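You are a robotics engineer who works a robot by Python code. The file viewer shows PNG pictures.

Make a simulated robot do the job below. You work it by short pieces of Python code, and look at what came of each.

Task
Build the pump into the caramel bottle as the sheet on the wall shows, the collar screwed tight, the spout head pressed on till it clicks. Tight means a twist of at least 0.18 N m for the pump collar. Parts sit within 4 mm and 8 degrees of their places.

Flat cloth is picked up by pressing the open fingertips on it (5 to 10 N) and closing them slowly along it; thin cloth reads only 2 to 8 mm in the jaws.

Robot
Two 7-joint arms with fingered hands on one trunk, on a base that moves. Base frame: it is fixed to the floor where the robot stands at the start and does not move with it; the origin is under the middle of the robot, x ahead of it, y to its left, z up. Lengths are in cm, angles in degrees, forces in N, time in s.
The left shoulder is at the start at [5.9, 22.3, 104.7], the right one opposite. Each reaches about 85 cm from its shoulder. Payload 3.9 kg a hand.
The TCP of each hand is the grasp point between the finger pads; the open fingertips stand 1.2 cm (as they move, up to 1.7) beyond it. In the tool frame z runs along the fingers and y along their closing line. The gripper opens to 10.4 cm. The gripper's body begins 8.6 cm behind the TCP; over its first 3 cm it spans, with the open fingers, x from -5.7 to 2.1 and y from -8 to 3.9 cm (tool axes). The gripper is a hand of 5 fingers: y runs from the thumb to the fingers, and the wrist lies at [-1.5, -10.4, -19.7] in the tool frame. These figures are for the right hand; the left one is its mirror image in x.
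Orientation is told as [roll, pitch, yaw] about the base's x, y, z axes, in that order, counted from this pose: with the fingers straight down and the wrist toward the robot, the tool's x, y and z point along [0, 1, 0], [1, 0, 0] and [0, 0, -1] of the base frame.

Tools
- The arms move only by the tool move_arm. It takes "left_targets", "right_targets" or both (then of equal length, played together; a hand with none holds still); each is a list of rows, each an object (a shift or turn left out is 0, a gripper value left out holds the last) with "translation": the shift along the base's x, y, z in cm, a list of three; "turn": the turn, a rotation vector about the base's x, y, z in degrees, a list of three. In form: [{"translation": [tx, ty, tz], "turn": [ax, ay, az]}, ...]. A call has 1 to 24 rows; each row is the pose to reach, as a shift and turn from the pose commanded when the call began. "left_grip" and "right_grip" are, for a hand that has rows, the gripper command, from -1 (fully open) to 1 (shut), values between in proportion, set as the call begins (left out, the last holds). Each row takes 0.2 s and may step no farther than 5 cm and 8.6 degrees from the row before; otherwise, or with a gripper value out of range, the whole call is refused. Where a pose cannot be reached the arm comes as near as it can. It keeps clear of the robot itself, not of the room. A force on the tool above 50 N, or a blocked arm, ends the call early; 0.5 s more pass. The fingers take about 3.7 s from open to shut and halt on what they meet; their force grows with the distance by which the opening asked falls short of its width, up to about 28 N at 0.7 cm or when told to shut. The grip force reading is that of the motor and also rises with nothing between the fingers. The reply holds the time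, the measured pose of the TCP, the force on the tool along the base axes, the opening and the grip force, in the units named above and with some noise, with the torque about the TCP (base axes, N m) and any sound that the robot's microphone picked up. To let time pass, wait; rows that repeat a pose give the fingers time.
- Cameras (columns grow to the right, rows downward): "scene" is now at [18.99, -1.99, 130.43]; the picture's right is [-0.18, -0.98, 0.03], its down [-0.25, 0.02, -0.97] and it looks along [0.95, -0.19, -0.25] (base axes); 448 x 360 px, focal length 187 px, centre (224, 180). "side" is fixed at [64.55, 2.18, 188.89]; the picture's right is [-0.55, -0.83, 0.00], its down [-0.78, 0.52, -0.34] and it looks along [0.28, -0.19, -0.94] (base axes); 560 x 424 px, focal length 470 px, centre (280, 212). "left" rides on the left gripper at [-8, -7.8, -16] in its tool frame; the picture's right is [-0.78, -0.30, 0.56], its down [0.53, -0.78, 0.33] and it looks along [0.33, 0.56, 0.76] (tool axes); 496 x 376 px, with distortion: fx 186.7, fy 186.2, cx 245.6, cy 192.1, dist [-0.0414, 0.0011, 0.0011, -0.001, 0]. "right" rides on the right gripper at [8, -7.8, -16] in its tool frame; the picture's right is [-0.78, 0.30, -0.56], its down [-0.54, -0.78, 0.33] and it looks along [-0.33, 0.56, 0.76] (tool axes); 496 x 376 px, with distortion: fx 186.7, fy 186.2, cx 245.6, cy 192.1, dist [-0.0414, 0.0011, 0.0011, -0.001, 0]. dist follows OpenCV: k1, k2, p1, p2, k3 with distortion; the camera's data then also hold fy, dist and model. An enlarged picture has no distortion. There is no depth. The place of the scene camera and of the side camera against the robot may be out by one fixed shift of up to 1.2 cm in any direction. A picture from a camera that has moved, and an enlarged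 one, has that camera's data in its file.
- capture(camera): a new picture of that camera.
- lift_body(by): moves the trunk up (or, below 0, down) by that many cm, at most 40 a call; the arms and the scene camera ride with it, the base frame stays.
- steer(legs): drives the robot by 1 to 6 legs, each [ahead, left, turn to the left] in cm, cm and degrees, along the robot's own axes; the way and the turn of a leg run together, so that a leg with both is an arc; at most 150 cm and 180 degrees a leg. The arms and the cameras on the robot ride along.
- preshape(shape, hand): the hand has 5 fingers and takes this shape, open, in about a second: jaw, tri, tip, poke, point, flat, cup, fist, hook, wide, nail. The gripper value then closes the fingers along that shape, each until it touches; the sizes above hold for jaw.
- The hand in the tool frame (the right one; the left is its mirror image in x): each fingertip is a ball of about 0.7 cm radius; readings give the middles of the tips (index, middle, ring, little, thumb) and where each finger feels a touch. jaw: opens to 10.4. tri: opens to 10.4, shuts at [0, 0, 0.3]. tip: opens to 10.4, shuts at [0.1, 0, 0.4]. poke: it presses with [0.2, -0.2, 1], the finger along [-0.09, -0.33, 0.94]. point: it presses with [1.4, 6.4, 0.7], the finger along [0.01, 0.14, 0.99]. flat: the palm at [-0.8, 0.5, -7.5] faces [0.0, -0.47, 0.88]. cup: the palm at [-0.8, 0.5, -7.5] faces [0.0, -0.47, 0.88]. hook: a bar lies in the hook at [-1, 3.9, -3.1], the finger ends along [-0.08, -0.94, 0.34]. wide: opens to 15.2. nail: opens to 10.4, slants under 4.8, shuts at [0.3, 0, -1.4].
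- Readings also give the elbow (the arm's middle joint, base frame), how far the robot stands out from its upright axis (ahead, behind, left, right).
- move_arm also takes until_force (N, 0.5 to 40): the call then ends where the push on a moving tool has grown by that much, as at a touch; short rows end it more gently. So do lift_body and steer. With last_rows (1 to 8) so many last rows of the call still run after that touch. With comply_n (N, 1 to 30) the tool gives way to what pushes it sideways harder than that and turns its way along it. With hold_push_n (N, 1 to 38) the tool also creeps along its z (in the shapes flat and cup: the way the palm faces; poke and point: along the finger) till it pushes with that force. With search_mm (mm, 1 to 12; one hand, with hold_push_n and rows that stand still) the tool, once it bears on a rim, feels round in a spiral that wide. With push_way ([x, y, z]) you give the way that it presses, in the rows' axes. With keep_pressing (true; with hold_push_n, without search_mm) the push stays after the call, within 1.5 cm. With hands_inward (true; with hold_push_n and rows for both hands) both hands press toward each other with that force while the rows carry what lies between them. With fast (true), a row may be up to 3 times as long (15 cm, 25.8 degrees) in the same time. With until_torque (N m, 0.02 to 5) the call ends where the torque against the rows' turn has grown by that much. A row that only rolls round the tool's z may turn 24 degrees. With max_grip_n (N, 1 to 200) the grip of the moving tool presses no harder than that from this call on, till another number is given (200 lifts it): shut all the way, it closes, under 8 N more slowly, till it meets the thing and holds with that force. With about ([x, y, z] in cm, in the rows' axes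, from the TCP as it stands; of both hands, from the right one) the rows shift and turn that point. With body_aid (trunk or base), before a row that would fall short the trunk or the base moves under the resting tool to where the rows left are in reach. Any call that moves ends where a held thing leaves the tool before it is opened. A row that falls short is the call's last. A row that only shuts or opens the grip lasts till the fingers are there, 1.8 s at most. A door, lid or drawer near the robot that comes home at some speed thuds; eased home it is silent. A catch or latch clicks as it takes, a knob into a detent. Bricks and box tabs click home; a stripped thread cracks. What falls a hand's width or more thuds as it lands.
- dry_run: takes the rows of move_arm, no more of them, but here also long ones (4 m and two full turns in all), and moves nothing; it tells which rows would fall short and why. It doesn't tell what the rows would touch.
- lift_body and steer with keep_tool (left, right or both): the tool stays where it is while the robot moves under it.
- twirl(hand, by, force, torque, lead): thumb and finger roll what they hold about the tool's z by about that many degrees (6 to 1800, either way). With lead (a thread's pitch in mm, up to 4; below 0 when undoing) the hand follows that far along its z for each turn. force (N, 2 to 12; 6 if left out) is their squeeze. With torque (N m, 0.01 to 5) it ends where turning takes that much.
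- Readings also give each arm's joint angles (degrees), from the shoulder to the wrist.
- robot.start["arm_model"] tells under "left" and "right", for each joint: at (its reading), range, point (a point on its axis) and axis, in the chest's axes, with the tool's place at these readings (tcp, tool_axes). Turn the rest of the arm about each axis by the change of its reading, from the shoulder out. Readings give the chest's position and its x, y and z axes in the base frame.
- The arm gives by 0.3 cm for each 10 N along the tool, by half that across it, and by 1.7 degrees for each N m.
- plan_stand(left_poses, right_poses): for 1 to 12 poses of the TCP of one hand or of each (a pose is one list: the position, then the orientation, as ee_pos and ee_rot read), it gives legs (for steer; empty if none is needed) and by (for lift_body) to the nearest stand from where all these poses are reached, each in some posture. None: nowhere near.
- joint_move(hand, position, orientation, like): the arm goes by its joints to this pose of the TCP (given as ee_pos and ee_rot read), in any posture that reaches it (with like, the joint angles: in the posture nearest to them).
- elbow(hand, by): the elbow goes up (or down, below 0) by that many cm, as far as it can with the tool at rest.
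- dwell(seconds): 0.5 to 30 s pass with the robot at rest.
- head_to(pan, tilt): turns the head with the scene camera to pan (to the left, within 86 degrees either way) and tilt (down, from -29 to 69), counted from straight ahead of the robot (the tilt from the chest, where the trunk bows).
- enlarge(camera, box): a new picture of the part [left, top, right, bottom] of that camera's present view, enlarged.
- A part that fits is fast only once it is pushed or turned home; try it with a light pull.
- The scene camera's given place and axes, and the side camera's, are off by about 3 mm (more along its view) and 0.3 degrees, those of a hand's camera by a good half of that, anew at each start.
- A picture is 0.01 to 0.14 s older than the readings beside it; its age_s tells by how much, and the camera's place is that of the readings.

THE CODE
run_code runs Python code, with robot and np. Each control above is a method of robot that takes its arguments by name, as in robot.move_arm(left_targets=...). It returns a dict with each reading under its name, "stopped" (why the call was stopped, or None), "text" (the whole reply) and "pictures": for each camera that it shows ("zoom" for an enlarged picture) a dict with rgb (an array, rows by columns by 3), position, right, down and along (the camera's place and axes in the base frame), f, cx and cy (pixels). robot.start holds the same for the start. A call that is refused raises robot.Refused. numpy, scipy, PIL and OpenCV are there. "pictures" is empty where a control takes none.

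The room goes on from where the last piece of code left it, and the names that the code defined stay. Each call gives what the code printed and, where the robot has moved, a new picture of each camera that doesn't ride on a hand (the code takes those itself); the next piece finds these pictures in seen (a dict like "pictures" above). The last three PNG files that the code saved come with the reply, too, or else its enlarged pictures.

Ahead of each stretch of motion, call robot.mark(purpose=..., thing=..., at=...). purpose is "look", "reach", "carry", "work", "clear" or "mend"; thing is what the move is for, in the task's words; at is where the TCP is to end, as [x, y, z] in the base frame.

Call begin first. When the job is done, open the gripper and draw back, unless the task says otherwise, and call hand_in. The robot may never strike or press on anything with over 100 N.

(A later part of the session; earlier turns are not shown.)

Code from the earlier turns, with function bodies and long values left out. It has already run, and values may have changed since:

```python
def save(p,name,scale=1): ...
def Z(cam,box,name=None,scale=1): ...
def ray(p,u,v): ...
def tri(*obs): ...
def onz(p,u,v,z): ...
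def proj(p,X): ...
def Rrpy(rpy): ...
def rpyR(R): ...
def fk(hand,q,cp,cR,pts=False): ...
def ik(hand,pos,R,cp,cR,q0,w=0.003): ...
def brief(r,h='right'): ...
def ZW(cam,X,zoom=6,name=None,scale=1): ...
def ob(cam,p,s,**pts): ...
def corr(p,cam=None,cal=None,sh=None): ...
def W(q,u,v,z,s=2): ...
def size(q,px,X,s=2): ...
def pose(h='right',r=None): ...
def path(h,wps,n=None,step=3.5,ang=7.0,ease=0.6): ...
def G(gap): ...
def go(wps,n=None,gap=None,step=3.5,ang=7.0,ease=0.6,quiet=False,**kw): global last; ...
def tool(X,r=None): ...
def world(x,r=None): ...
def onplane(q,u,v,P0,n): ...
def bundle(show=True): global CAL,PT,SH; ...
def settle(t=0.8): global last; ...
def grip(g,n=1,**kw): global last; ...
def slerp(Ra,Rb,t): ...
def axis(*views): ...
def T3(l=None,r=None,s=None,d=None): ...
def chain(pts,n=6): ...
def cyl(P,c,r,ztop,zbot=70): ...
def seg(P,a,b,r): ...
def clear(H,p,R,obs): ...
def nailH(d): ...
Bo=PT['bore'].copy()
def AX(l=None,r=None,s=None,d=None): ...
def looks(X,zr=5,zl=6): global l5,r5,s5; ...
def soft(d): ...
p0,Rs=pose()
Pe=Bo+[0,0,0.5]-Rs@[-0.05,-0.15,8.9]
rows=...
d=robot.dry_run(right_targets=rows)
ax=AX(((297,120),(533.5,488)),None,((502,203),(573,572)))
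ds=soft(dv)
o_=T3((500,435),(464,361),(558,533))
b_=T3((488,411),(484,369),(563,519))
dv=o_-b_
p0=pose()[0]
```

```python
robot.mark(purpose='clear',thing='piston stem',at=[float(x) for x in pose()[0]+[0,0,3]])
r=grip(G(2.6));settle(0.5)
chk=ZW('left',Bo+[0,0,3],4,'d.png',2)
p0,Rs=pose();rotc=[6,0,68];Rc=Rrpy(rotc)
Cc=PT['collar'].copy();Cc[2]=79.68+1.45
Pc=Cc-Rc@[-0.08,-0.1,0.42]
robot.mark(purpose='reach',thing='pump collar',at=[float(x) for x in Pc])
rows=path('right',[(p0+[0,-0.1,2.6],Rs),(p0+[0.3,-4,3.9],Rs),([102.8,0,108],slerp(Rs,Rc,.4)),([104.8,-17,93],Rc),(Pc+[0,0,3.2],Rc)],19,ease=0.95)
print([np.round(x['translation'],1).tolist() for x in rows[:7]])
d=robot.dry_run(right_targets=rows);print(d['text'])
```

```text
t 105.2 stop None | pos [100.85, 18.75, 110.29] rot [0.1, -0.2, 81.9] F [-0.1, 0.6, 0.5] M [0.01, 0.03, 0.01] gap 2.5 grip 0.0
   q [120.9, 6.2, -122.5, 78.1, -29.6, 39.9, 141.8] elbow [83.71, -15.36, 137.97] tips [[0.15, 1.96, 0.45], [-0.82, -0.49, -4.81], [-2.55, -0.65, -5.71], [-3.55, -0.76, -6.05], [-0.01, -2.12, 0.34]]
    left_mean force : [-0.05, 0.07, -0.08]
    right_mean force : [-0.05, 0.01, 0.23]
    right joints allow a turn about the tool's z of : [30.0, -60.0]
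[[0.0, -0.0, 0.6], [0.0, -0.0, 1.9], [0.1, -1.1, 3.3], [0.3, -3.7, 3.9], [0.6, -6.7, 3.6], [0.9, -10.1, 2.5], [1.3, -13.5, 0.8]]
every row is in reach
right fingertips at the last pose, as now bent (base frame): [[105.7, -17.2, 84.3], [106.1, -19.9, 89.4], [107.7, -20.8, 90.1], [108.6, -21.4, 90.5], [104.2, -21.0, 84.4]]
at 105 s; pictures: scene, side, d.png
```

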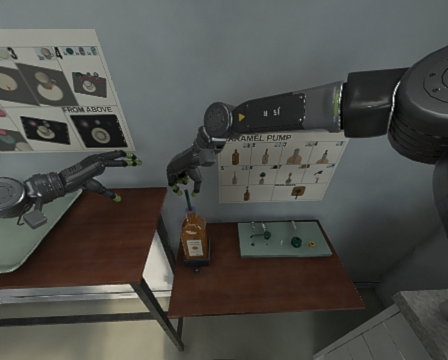

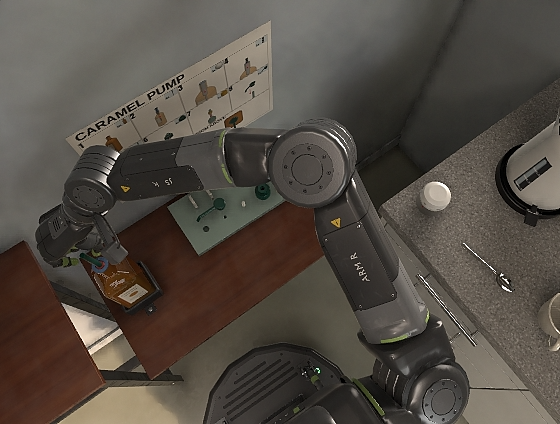

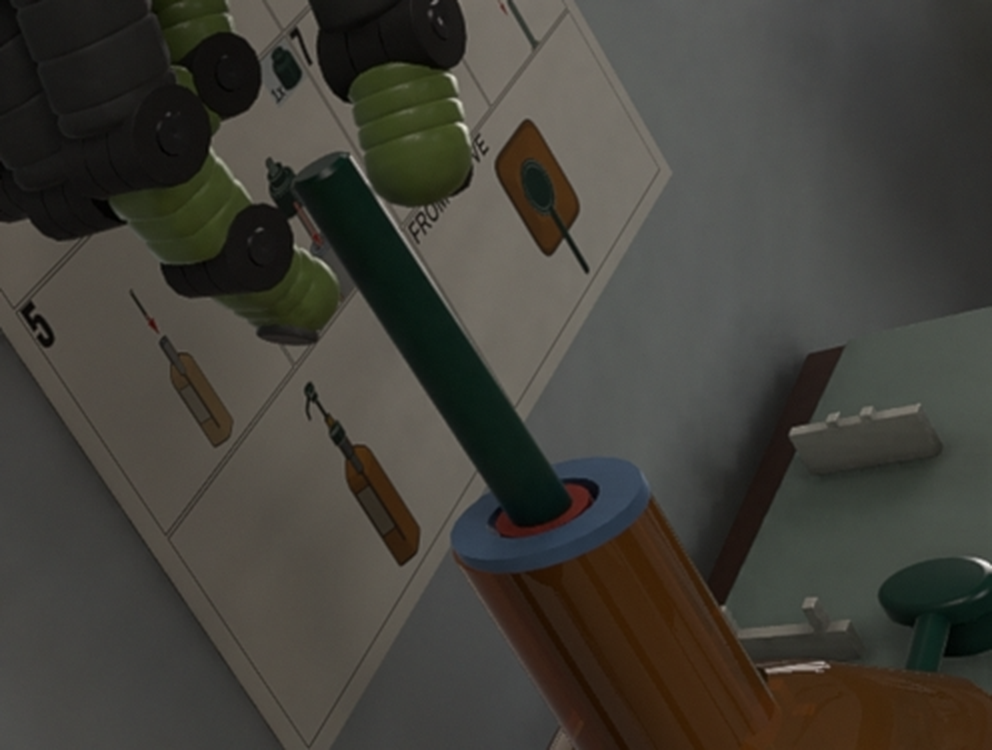

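```python
r=robot.move_arm(right_targets=rows,right_grip=G(5.1));last=r;brief(r);print(settle(),Pc)
lT=ZW('left',Bo+[0,0,6],6);sT=ZW('scene',Bo+[0,0,5],6);dT=ZW('side',Bo+[0,0,5],6)
looks(Cc+[0,0,1.5],4,6)
```

```text
t 109.5 stop None | pos [105.04, -19.14, 84.74] rot [6.1, 0.2, 67.7] F [0.0, 0.5, 0.3] M [-0.03, 0.0, 0.05] gap 4.96 grip 0.0
   q [85.5, 45.9, -119.0, 65.3, -33.8, 46.9, 103.6] elbow [78.79, -36.05, 119.5] tips [[0.04, 3.25, 0.44], [-0.75, -0.38, -4.69], [-2.42, -0.7, -5.47], [-3.55, -0.76, -6.05], [-0.02, -3.32, 0.29]]
    right joints allow a turn about the tool's z of : [30.0, -50.0]
(array([104.97, -19.18,  84.81]), array([ 6.06,  0.02, 67.88])) [105.06 -19.08  81.56]
at 110 s; pictures: scene, side, a.png, b.png, c.png
```

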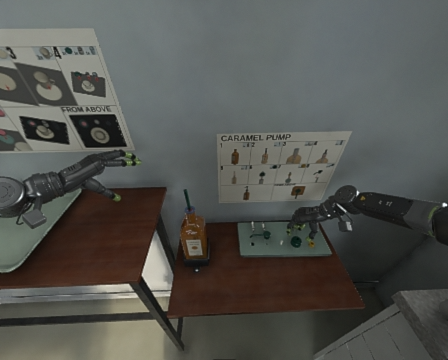

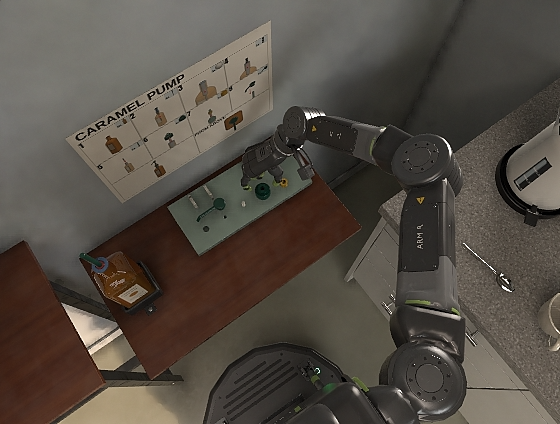

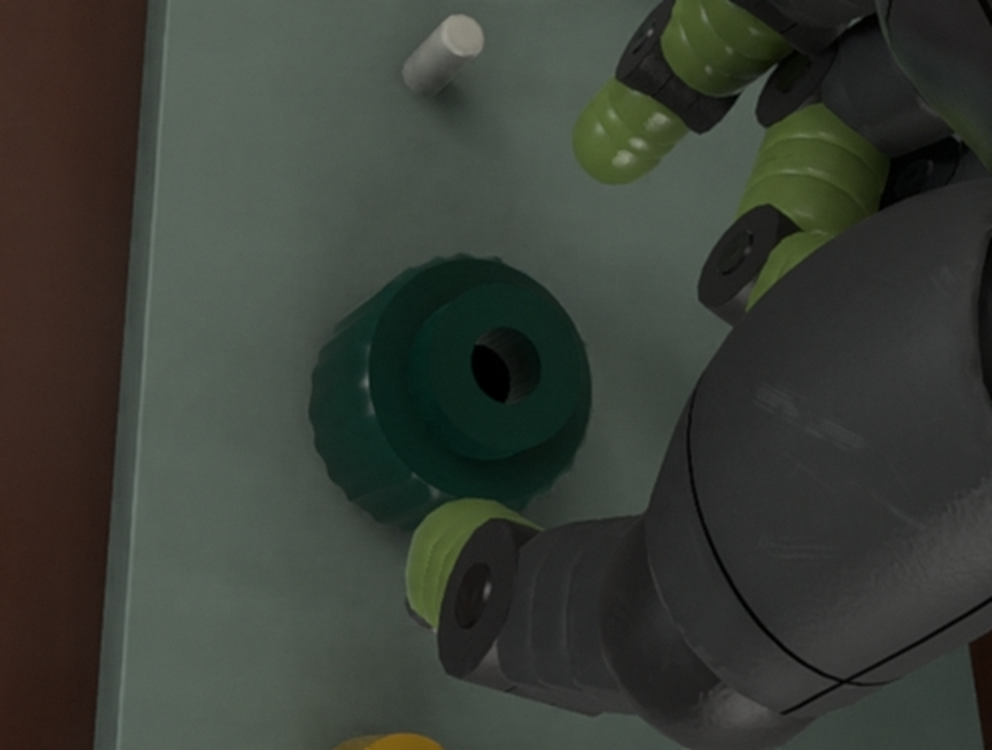

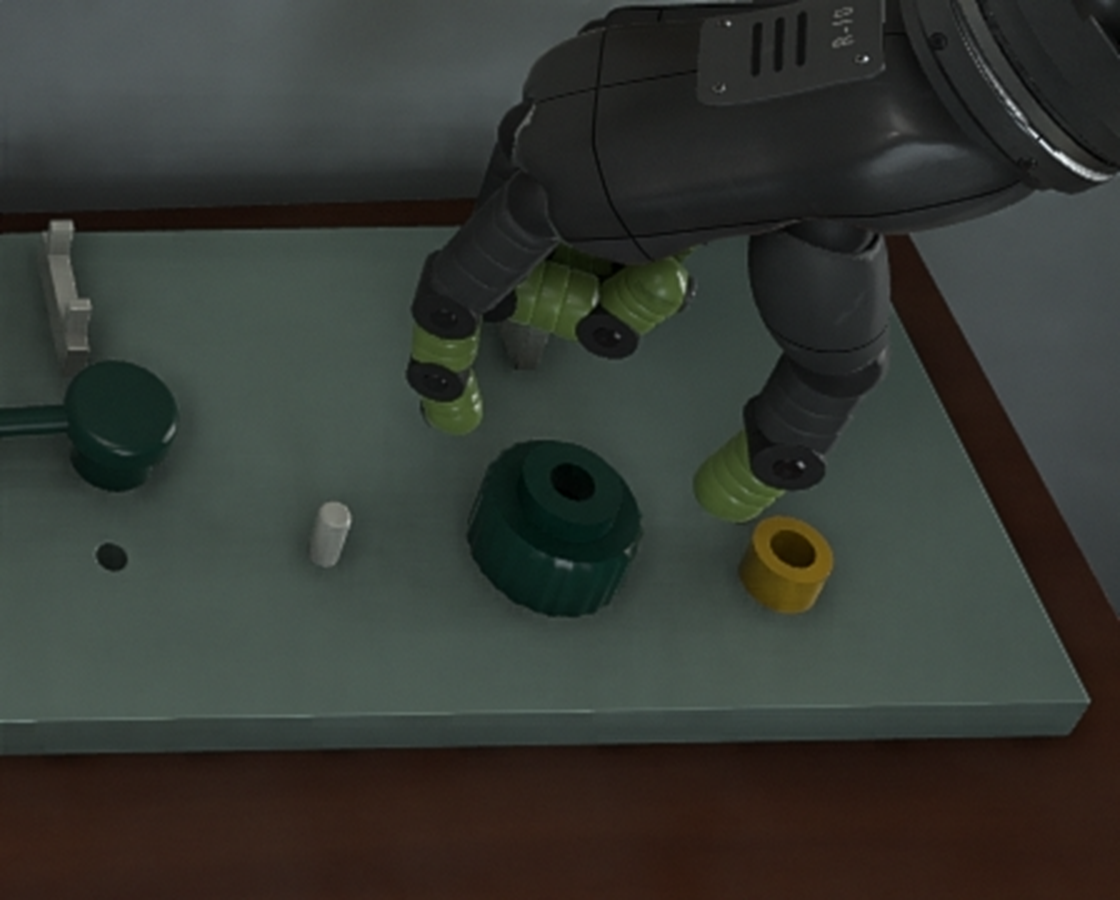

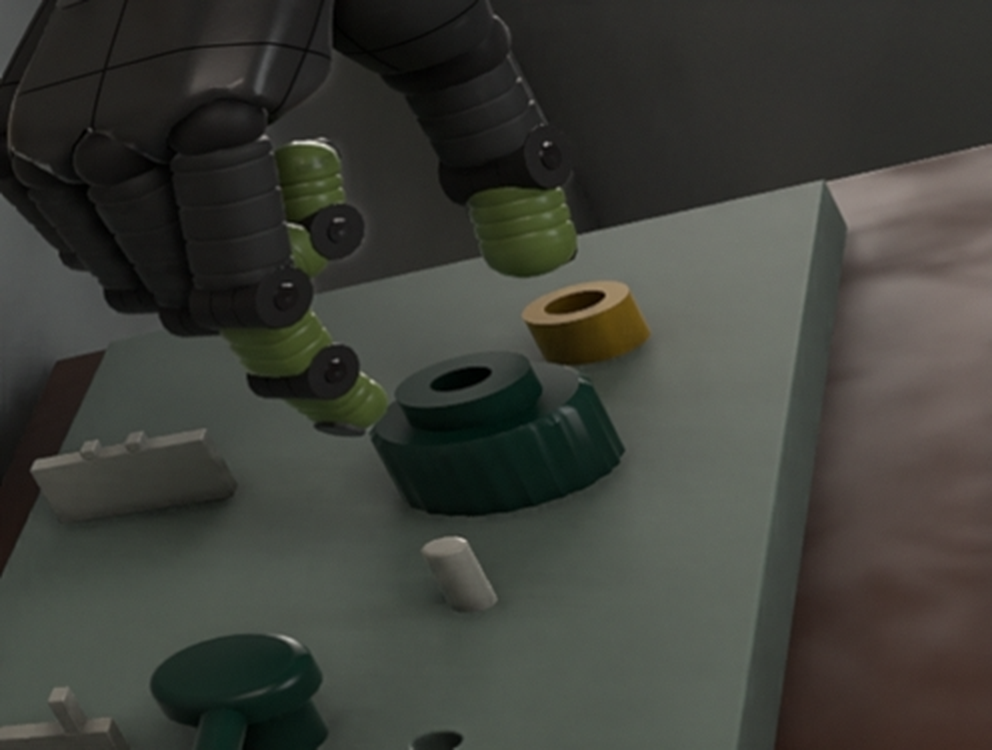

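```python
top=T3((461,378),(506,365),(573,482))
sh=T3((476,404),(481,376),(562,502))
i_=T3((346,402),(617,142),(454,409));t_=T3((526,243),(459,553),(728,489))
dv=np.r_[top[:2],top[2]-1.6]-(i_+t_)/2;print(dv)
p0=pose()[0];tg=p0+dv
r=go([(p0+[dv[0],dv[1],-0.8],None),(p0+dv,None)],n=4);print(settle(0.3),tg)
e=pose()[1].T@(pose()[0]-tg);print('err tool',e)
if abs(e[0])<0.25:
    r=grip(1,n=1,max_grip_n=10);print(settle(0.5))
looks(Cc+[0,0,1],4,6)
```

```text
[105.06 -19.29  82.59] [0.07 0.06 0.05] tool [-0.36 -0.06  2.19]
    [105.04 -19.25  81.75] [0.08 0.07 0.09] tool [-0.41 -0.03  3.03]
    [106.15 -16.25  84.22] [0.05 0.06 0.08] tool [-0.05  3.16  0.58]
    [103.62 -22.16  84.5 ] [0.04 0.05 0.02] tool [ 0.1  -3.27  0.32]
[ 0.17 -0.09 -3.37]
t 110.8 stop None | pos [105.07, -19.21, 81.35] rot [6.1, 0.2, 67.7] F [0.4, -0.3, -0.9] M [-0.03, 0.02, -0.03] gap 4.96 grip 0.1
   q [80.2, 43.6, -117.0, 60.1, -32.2, 46.6, 99.6] elbow [79.4, -35.07, 117.18] tips [[0.04, 3.25, 0.44], [-0.75, -0.38, -4.69], [-2.42, -0.7, -5.47], [-3.55, -0.76, -6.05], [-0.02, -3.32, 0.29]]
    right joints allow a turn about the tool's z of : [30.0, -40.0]
(array([105.02, -19.19,  81.42]), array([ 6.11,  0.1 , 67.73])) [105.14 -19.27  81.44]
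err tool [0.14 0.02 0.03]
t 112.4 stop None | pos [105.05, -19.21, 81.34] rot [6.1, 0.2, 67.7] F [0.4, 0.6, -0.4] M [-0.02, -0.01, -0.01] gap 3.32 grip 9.8
   q [80.2, 43.6, -117.0, 60.2, -32.2, 46.6, 99.6] elbow [79.4, -35.07, 117.18] tips [[0.19, 2.2, 0.4], [-0.86, -0.27, -5.25], [-2.54, -0.73, -6.13], [-3.61, -0.75, -6.69], [0.03, -2.6, 0.27]]
    left_mean force : [0.16, 0.02, 0.11]
    right_mean force : [0.0, -0.15, -0.04]
    right_touch : [[-0.04, 1.8, 0.36], None, None, None, [0.05, -2.0, 0.35]]
    right joints allow a turn about the tool's z of : [30.0, -40.0]
(array([105.01, -19.18,  81.42]), array([ 6.11,  0.11, 67.73]))
at 112 s; pictures: scene, side, a.png, b.png, c.png
```

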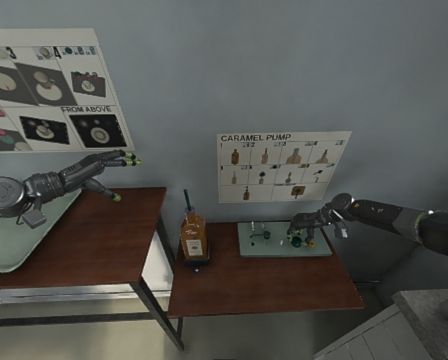

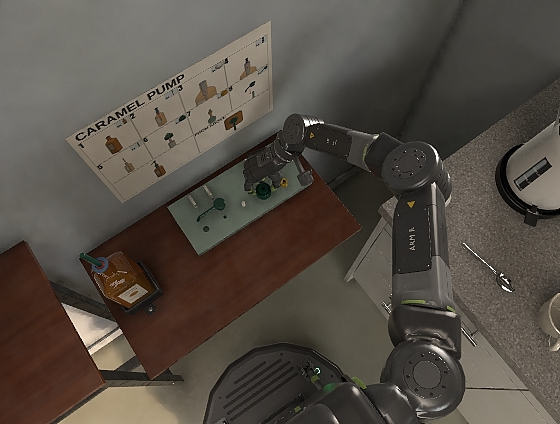

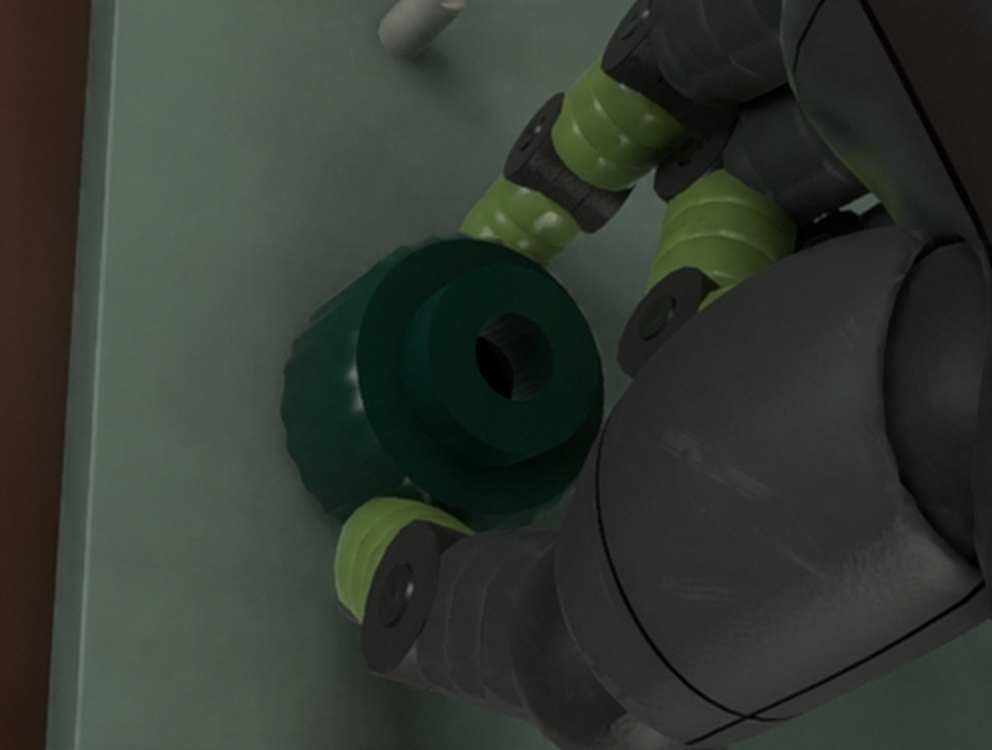

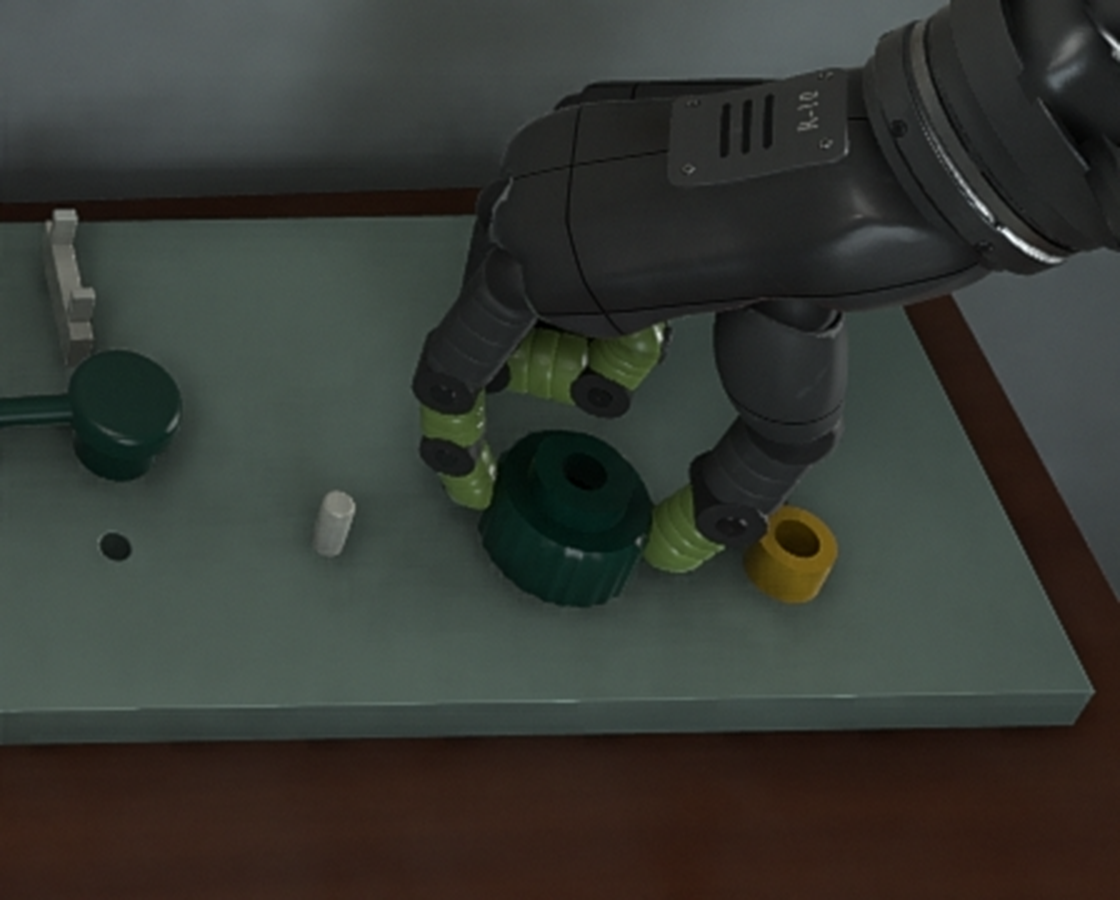

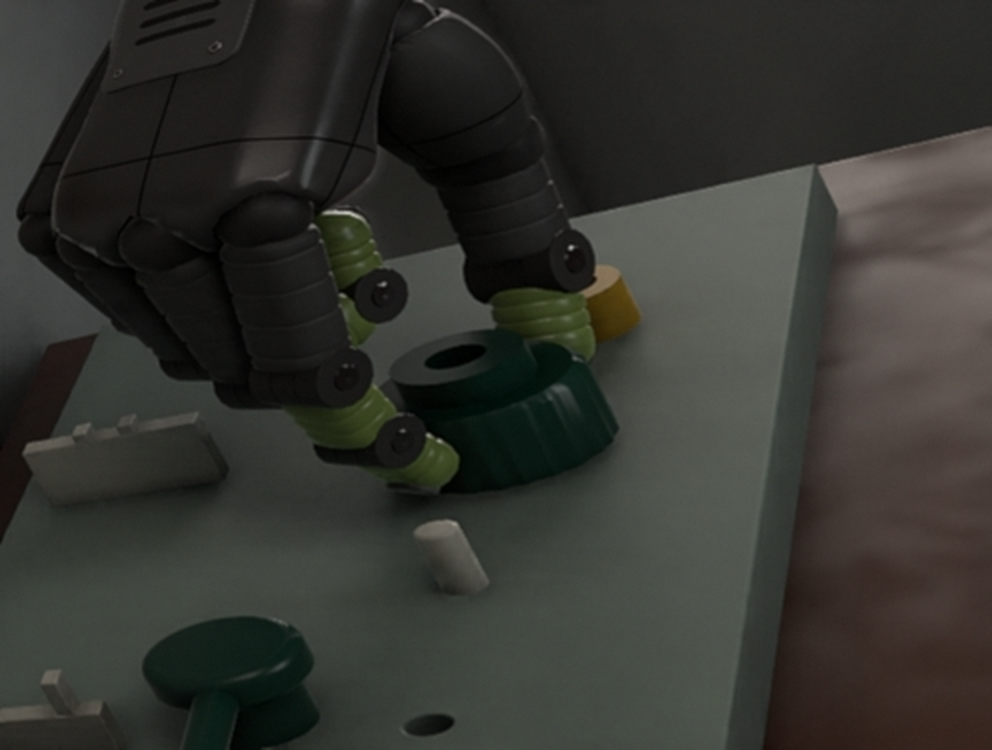

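```python
ctop=T3((453,357),(514,357),(585,471));ct=tool(ctop)
save(lT,'a.png',2);save(sT,'b.png',2.5);save(dT,'c.png',2)
```

```text
[104.98 -19.38  82.7 ] [0.02 0.03 0.05] tool [ 0.09 -0.19 -1.28]
at 112 s; pictures: a.png, b.png, c.png
```

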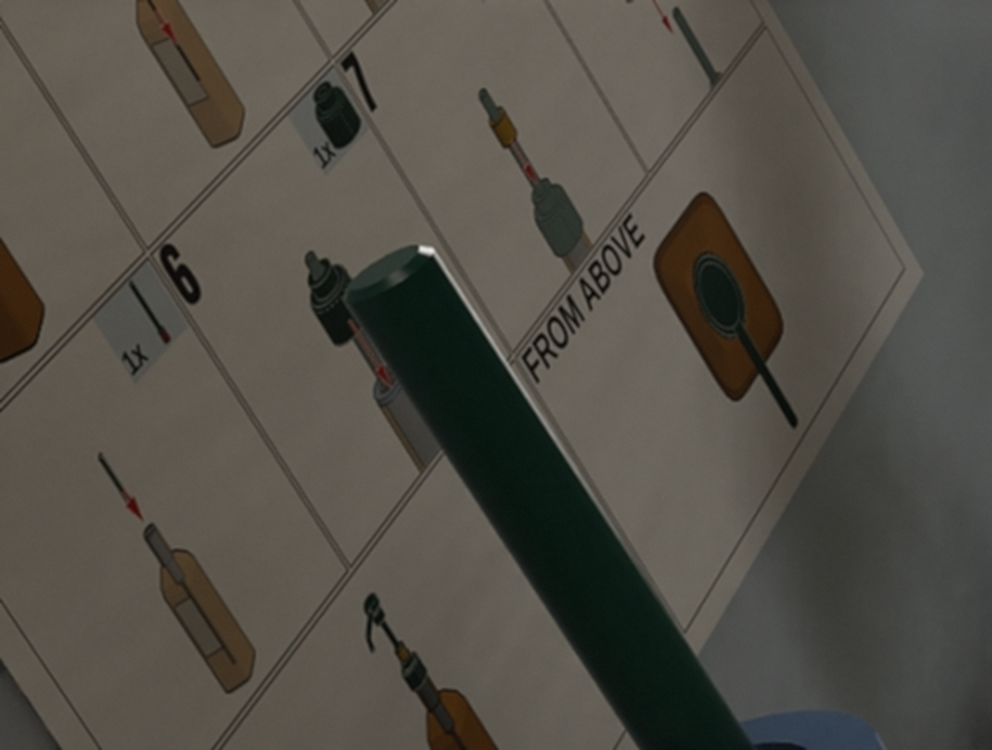

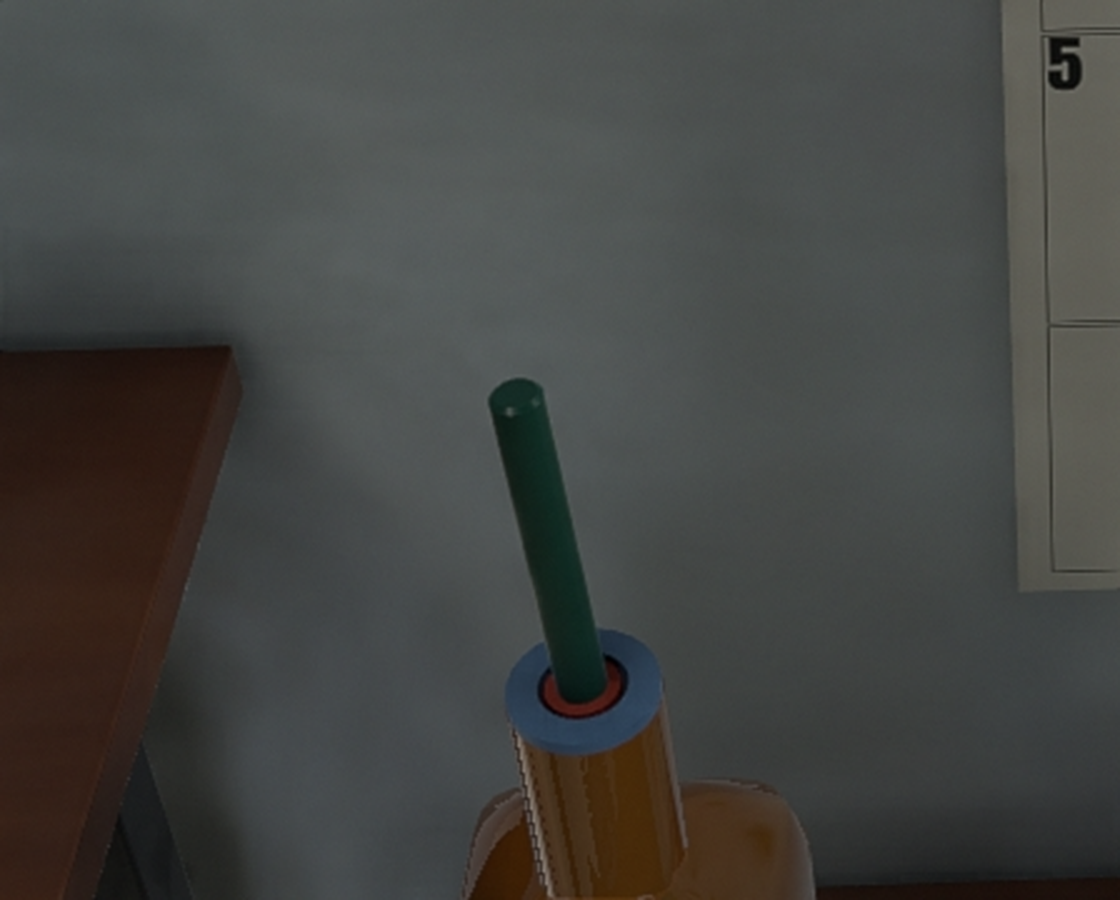

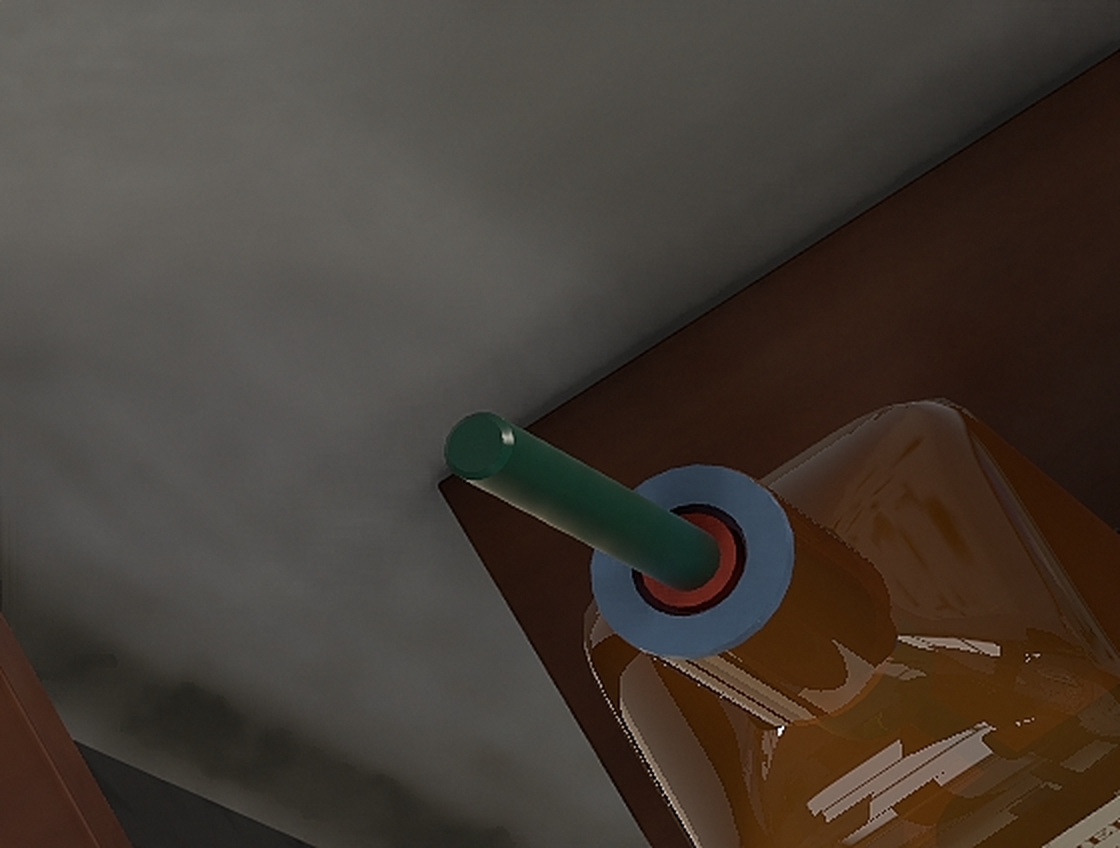

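```python
ST,e=tri((corr(lT,'left'),385/2,266/2),(corr(sT,'scene'),516/2.5,395/2.5),(corr(dT,'side'),477/2,444/2));print(ST,e)
print(tri((corr(sT,'scene'),583/2.5,685/2.5),(corr(dT,'side'),689/2,559/2)))
p0,Rs=pose();rotk=[6,0,98];Rk=Rrpy(rotk)
Pe=ST+[0,0,3.7]-Rk@ct
robot.mark(purpose='carry',thing='pump collar',at=[float(x) for x in Pe-[0,0,9.5]])
rows=path('right',[(p0+[0,0,3],Rs),([104.3,-14,98],slerp(Rs,Rk,.2)),([102.8,0,111],slerp(Rs,Rk,.7)),([101.3,13,114.8],Rk),(Pe,Rk)],22,ease=0.95)
d=robot.dry_run(right_targets=rows);print(d['text'])
if 'every row is in reach' in d['text']:
    r=robot.move_arm(right_targets=rows);last=r;brief(r);print(settle(),Pe)
    looks(ST+[0,0,1.2],5,5)
```

```text
[100.79  18.76 111.36] [0.04 0.02 0.05]
(array([100.81,  18.5 , 103.74]), array([0.02, 0.02]))
every row is in reach
right fingertips at the last pose, as now bent (base frame): [[100.5, 21.1, 113.3], [102.3, 18.9, 118.9], [104.1, 18.7, 119.5], [105.2, 18.9, 120.0], [101.3, 16.4, 113.4]]
t 117.4 stop None | pos [101.02, 18.97, 113.77] rot [5.8, 0.0, 98.1] F [-0.1, -0.1, -0.9] M [-0.02, 0.03, 0.0] gap 3.31 grip 9.7
   q [112.4, 3.0, -109.9, 58.8, -29.1, 66.1, 127.1] elbow [85.64, -14.09, 134.36] tips [[0.19, 2.2, 0.4], [-0.82, -0.15, -5.9], [-2.51, -0.57, -6.45], [-3.72, -0.59, -7.14], [0.03, -2.6, 0.27]]
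    right_touch : [[0.0, 1.75, 0.39], None, None, None, [0.08, -2.04, 0.33]]
    right joints allow a turn about the tool's z of : [50.0, -30.0]
(array([100.97,  18.94, 113.74]), array([ 5.85, -0.15, 97.99])) [100.72  18.95 113.78]
at 117 s; pictures: scene, side, a.png, b.png, c.png
```

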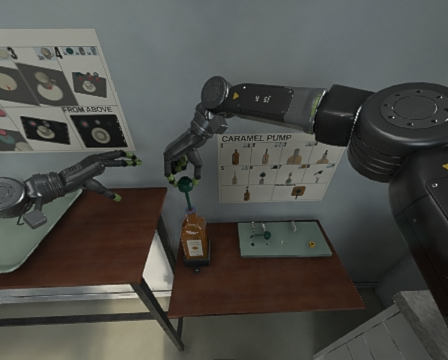

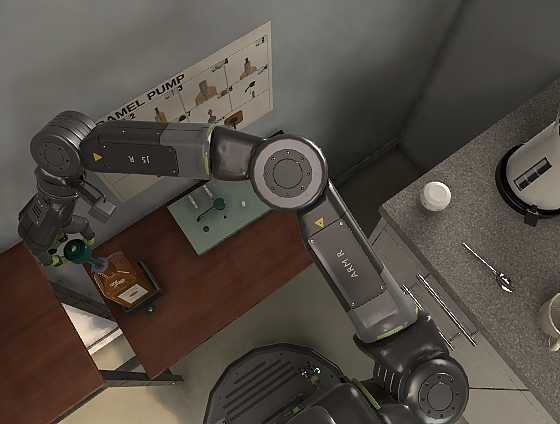

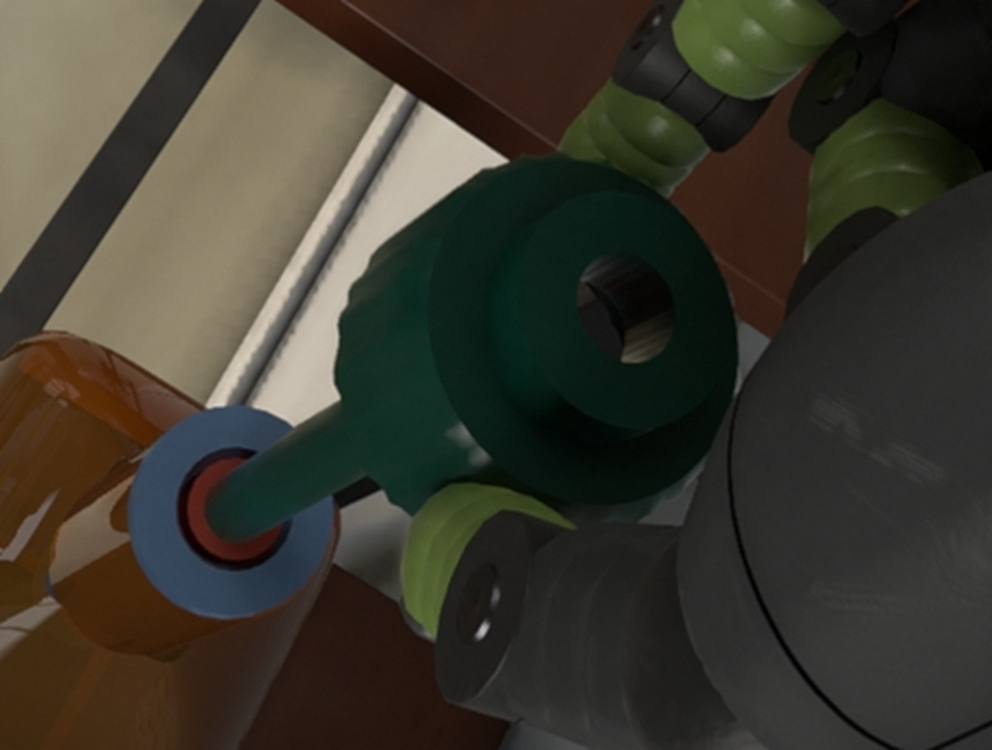

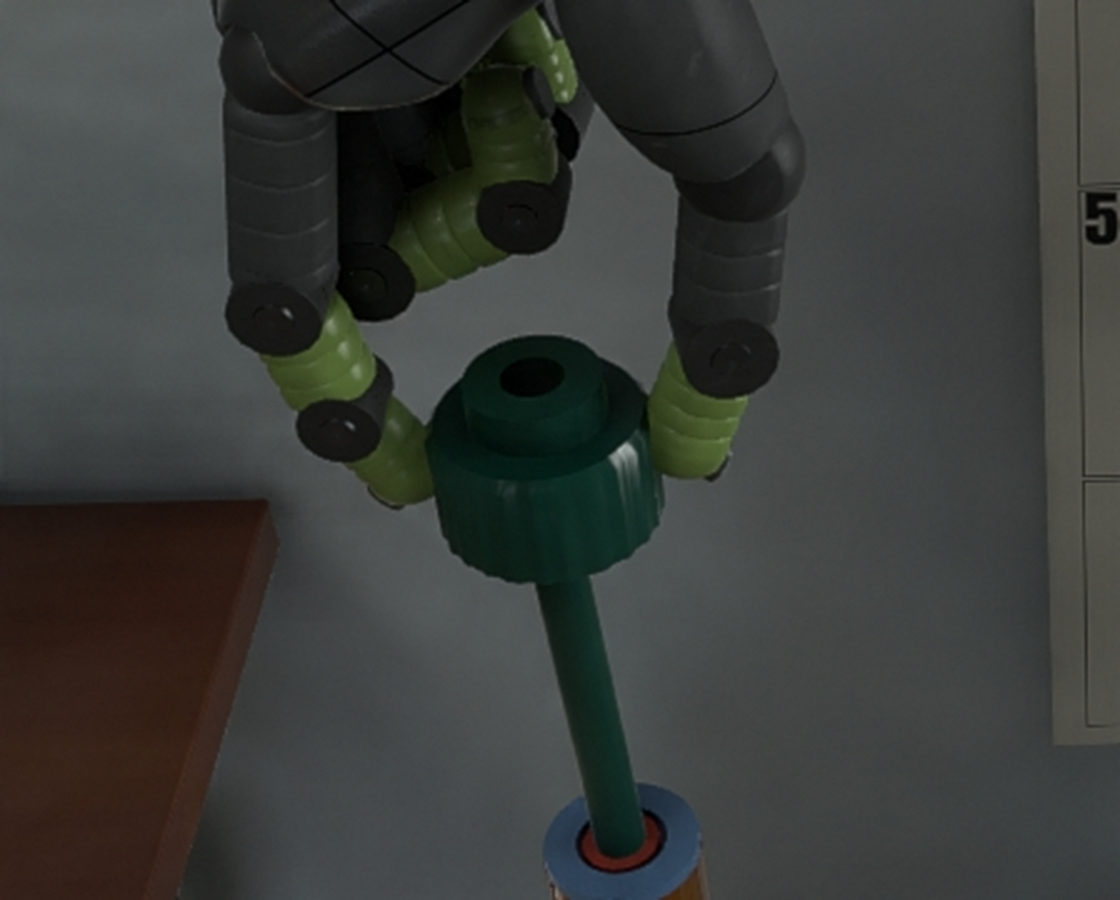

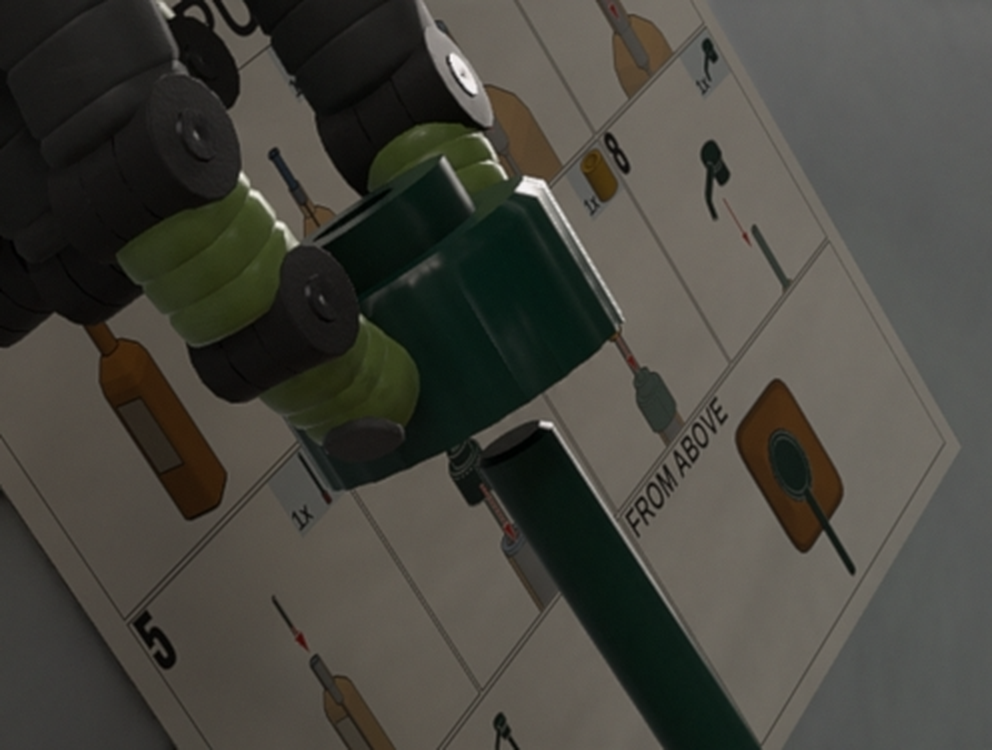

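```python
h_=T3((375,201),(626,308),(532,377));h2=T3((375,201),None,(532,377))
axs=AX(((517,444),(716,750)),None,((564,582),(620,840)));axs3=AX(((517,444),(716,750)),((355,437),(236,510)),((564,582),(620,840)))
axc=AX(((375,201),(479,408)),None,((532,377),(552,512)))
print('stem',axs(111.36),axs3(111.36),axs(103.8),'collar',axc(115),axc(114),axc(112))
dv=axs(111.36)-axc(h2[2]-1.1);print(dv)
p0=pose()[0];ds=soft(dv)
r=go([(p0+[ds[0],ds[1],-1.0],None),(p0+[ds[0],ds[1],dv[2]+0.35],None)],n=4);print(settle(0.5),pose()[0]-p0)
looks(ST+[0,0,-0.5],5,5)
```

```text
[100.85  18.59 115.18] [0.18 0.11 0.09] tool [ 0.32 -0.32 -1.41]
    [100.75  18.61 115.19] [0.12 0.12] tool [ 0.41 -0.29 -1.41]
stem [100.7   18.7  111.36] [100.71  18.69 111.36] [100.69  18.47 103.8 ] collar [100.67  18.61 115.  ] [100.73  18.65 114.  ] [100.86  18.72 112.  ]
[-0.03  0.06 -2.73]
t 118.5 stop None | pos [101.2, 19.0, 111.36] rot [5.8, 0.1, 98.1] F [0.6, 1.1, 0.4] M [-0.03, -0.01, 0.01] gap 3.31 grip 9.5
   q [110.4, 3.4, -110.7, 60.4, -30.1, 63.6, 126.4] elbow [86.04, -13.88, 133.32] tips [[0.19, 2.2, 0.4], [-0.82, -0.15, -5.9], [-2.51, -0.57, -6.45], [-3.72, -0.59, -7.14], [0.03, -2.6, 0.27]]
    right_touch : [[-0.01, 1.8, 0.42], None, None, None, [0.12, -2.04, 0.29]]
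    right joints allow a turn about the tool's z of : [50.0, -30.0]
(array([100.94,  18.94, 111.36]), array([ 5.75, -0.24, 98.  ])) [-0.04 -0.   -2.39]
at 119 s; pictures: scene, side, a.png, b.png, c.png
```

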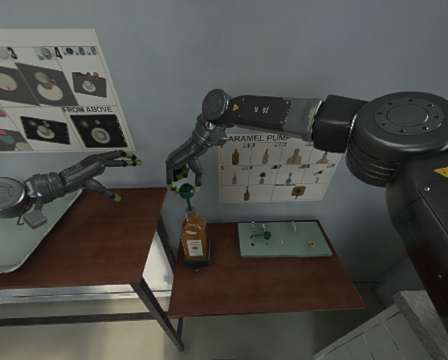

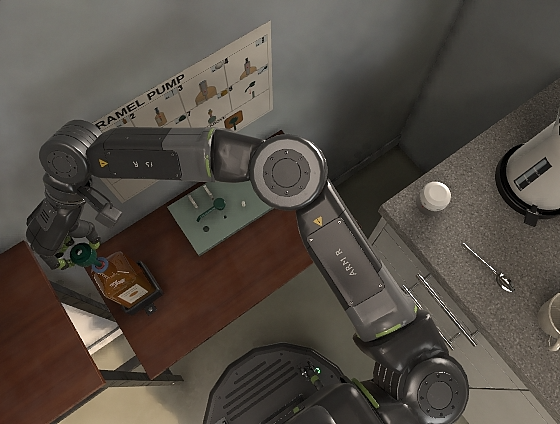

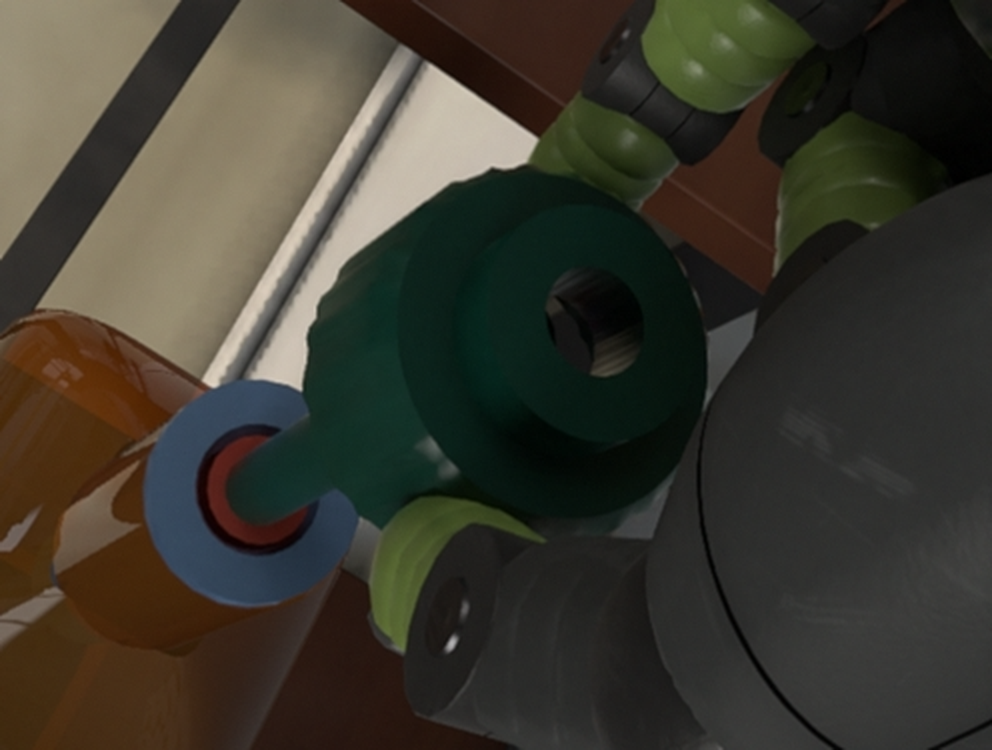

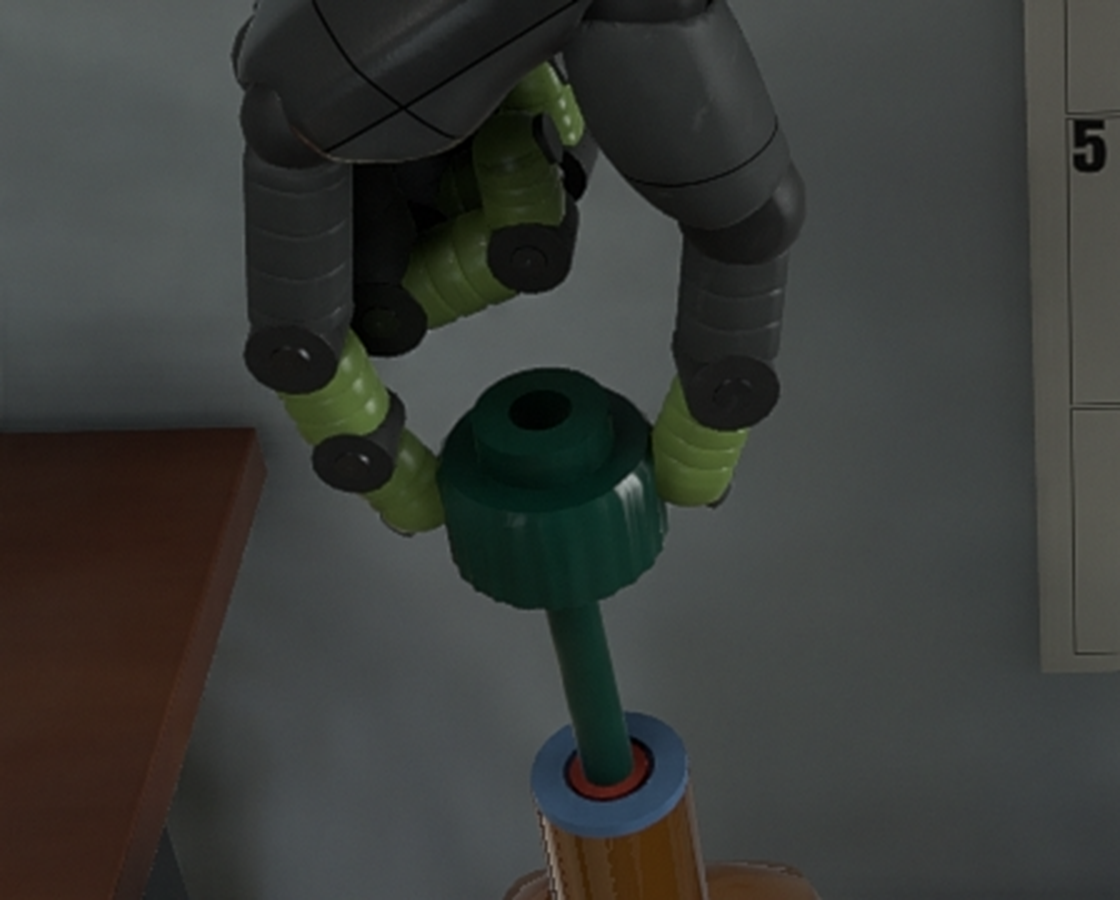

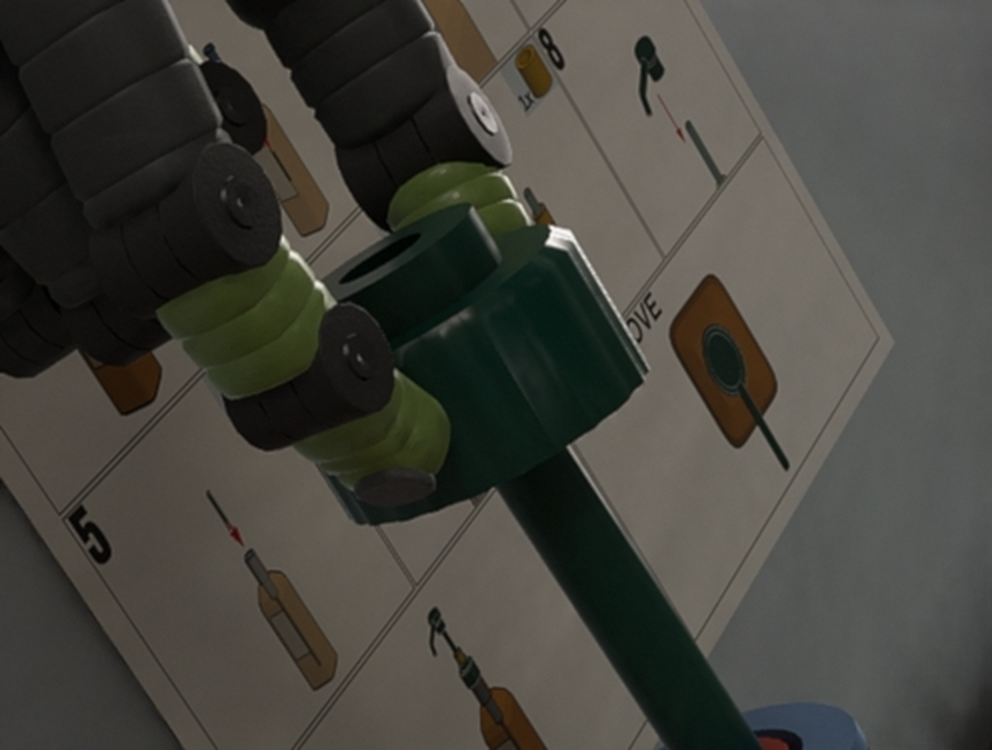

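```python
axs=AX(((533.5,466.5),(706.5,740)),None,((573,606),(607,770)))
axc=AX(((380,259),(502.5,447.5)),None,((540,410),(558,536)))
print('stem',axs(111.36),axs(103.8),'collar',axc(112.7),axc(111.6),axc(109.7))
dv=axs(111.36)-axc(111.6);print(dv)
p0=pose()[0]
if np.hypot(*dv[:2])<0.14:
    r=go([(p0+[dv[0]*.5,dv[1]*.5,-0.1],None),(p0+[dv[0]*.5,dv[1]*.5,-1.7],None)],n=8,until_force=3,ease=0.9);print(settle(0.3),pose()[0]-p0)
    looks(ST+[0,0,-2],5,5)
```

```text
stem [100.71  18.67 111.36] [100.74  18.51 103.8 ] collar [100.98  18.66 112.7 ] [100.95  18.68 111.6 ] [100.89  18.71 109.7 ]
[-0.24 -0.   -0.24]
at 119 s; pictures: none, as the robot has not moved
```

```python
p0=pose()[0]
r=go([(p0+[-0.15,0,-0.05],None)],n=1,quiet=True);print(settle(0.5),pose()[0]-p0)
looks(ST+[0,0,-0.5],5,5)
```

```text
(array([100.76,  18.95, 111.41]), array([ 5.72, -0.21, 98.  ])) [-0.18  0.01  0.05]
at 119 s; pictures: scene, side, a.png, b.png, c.png
```

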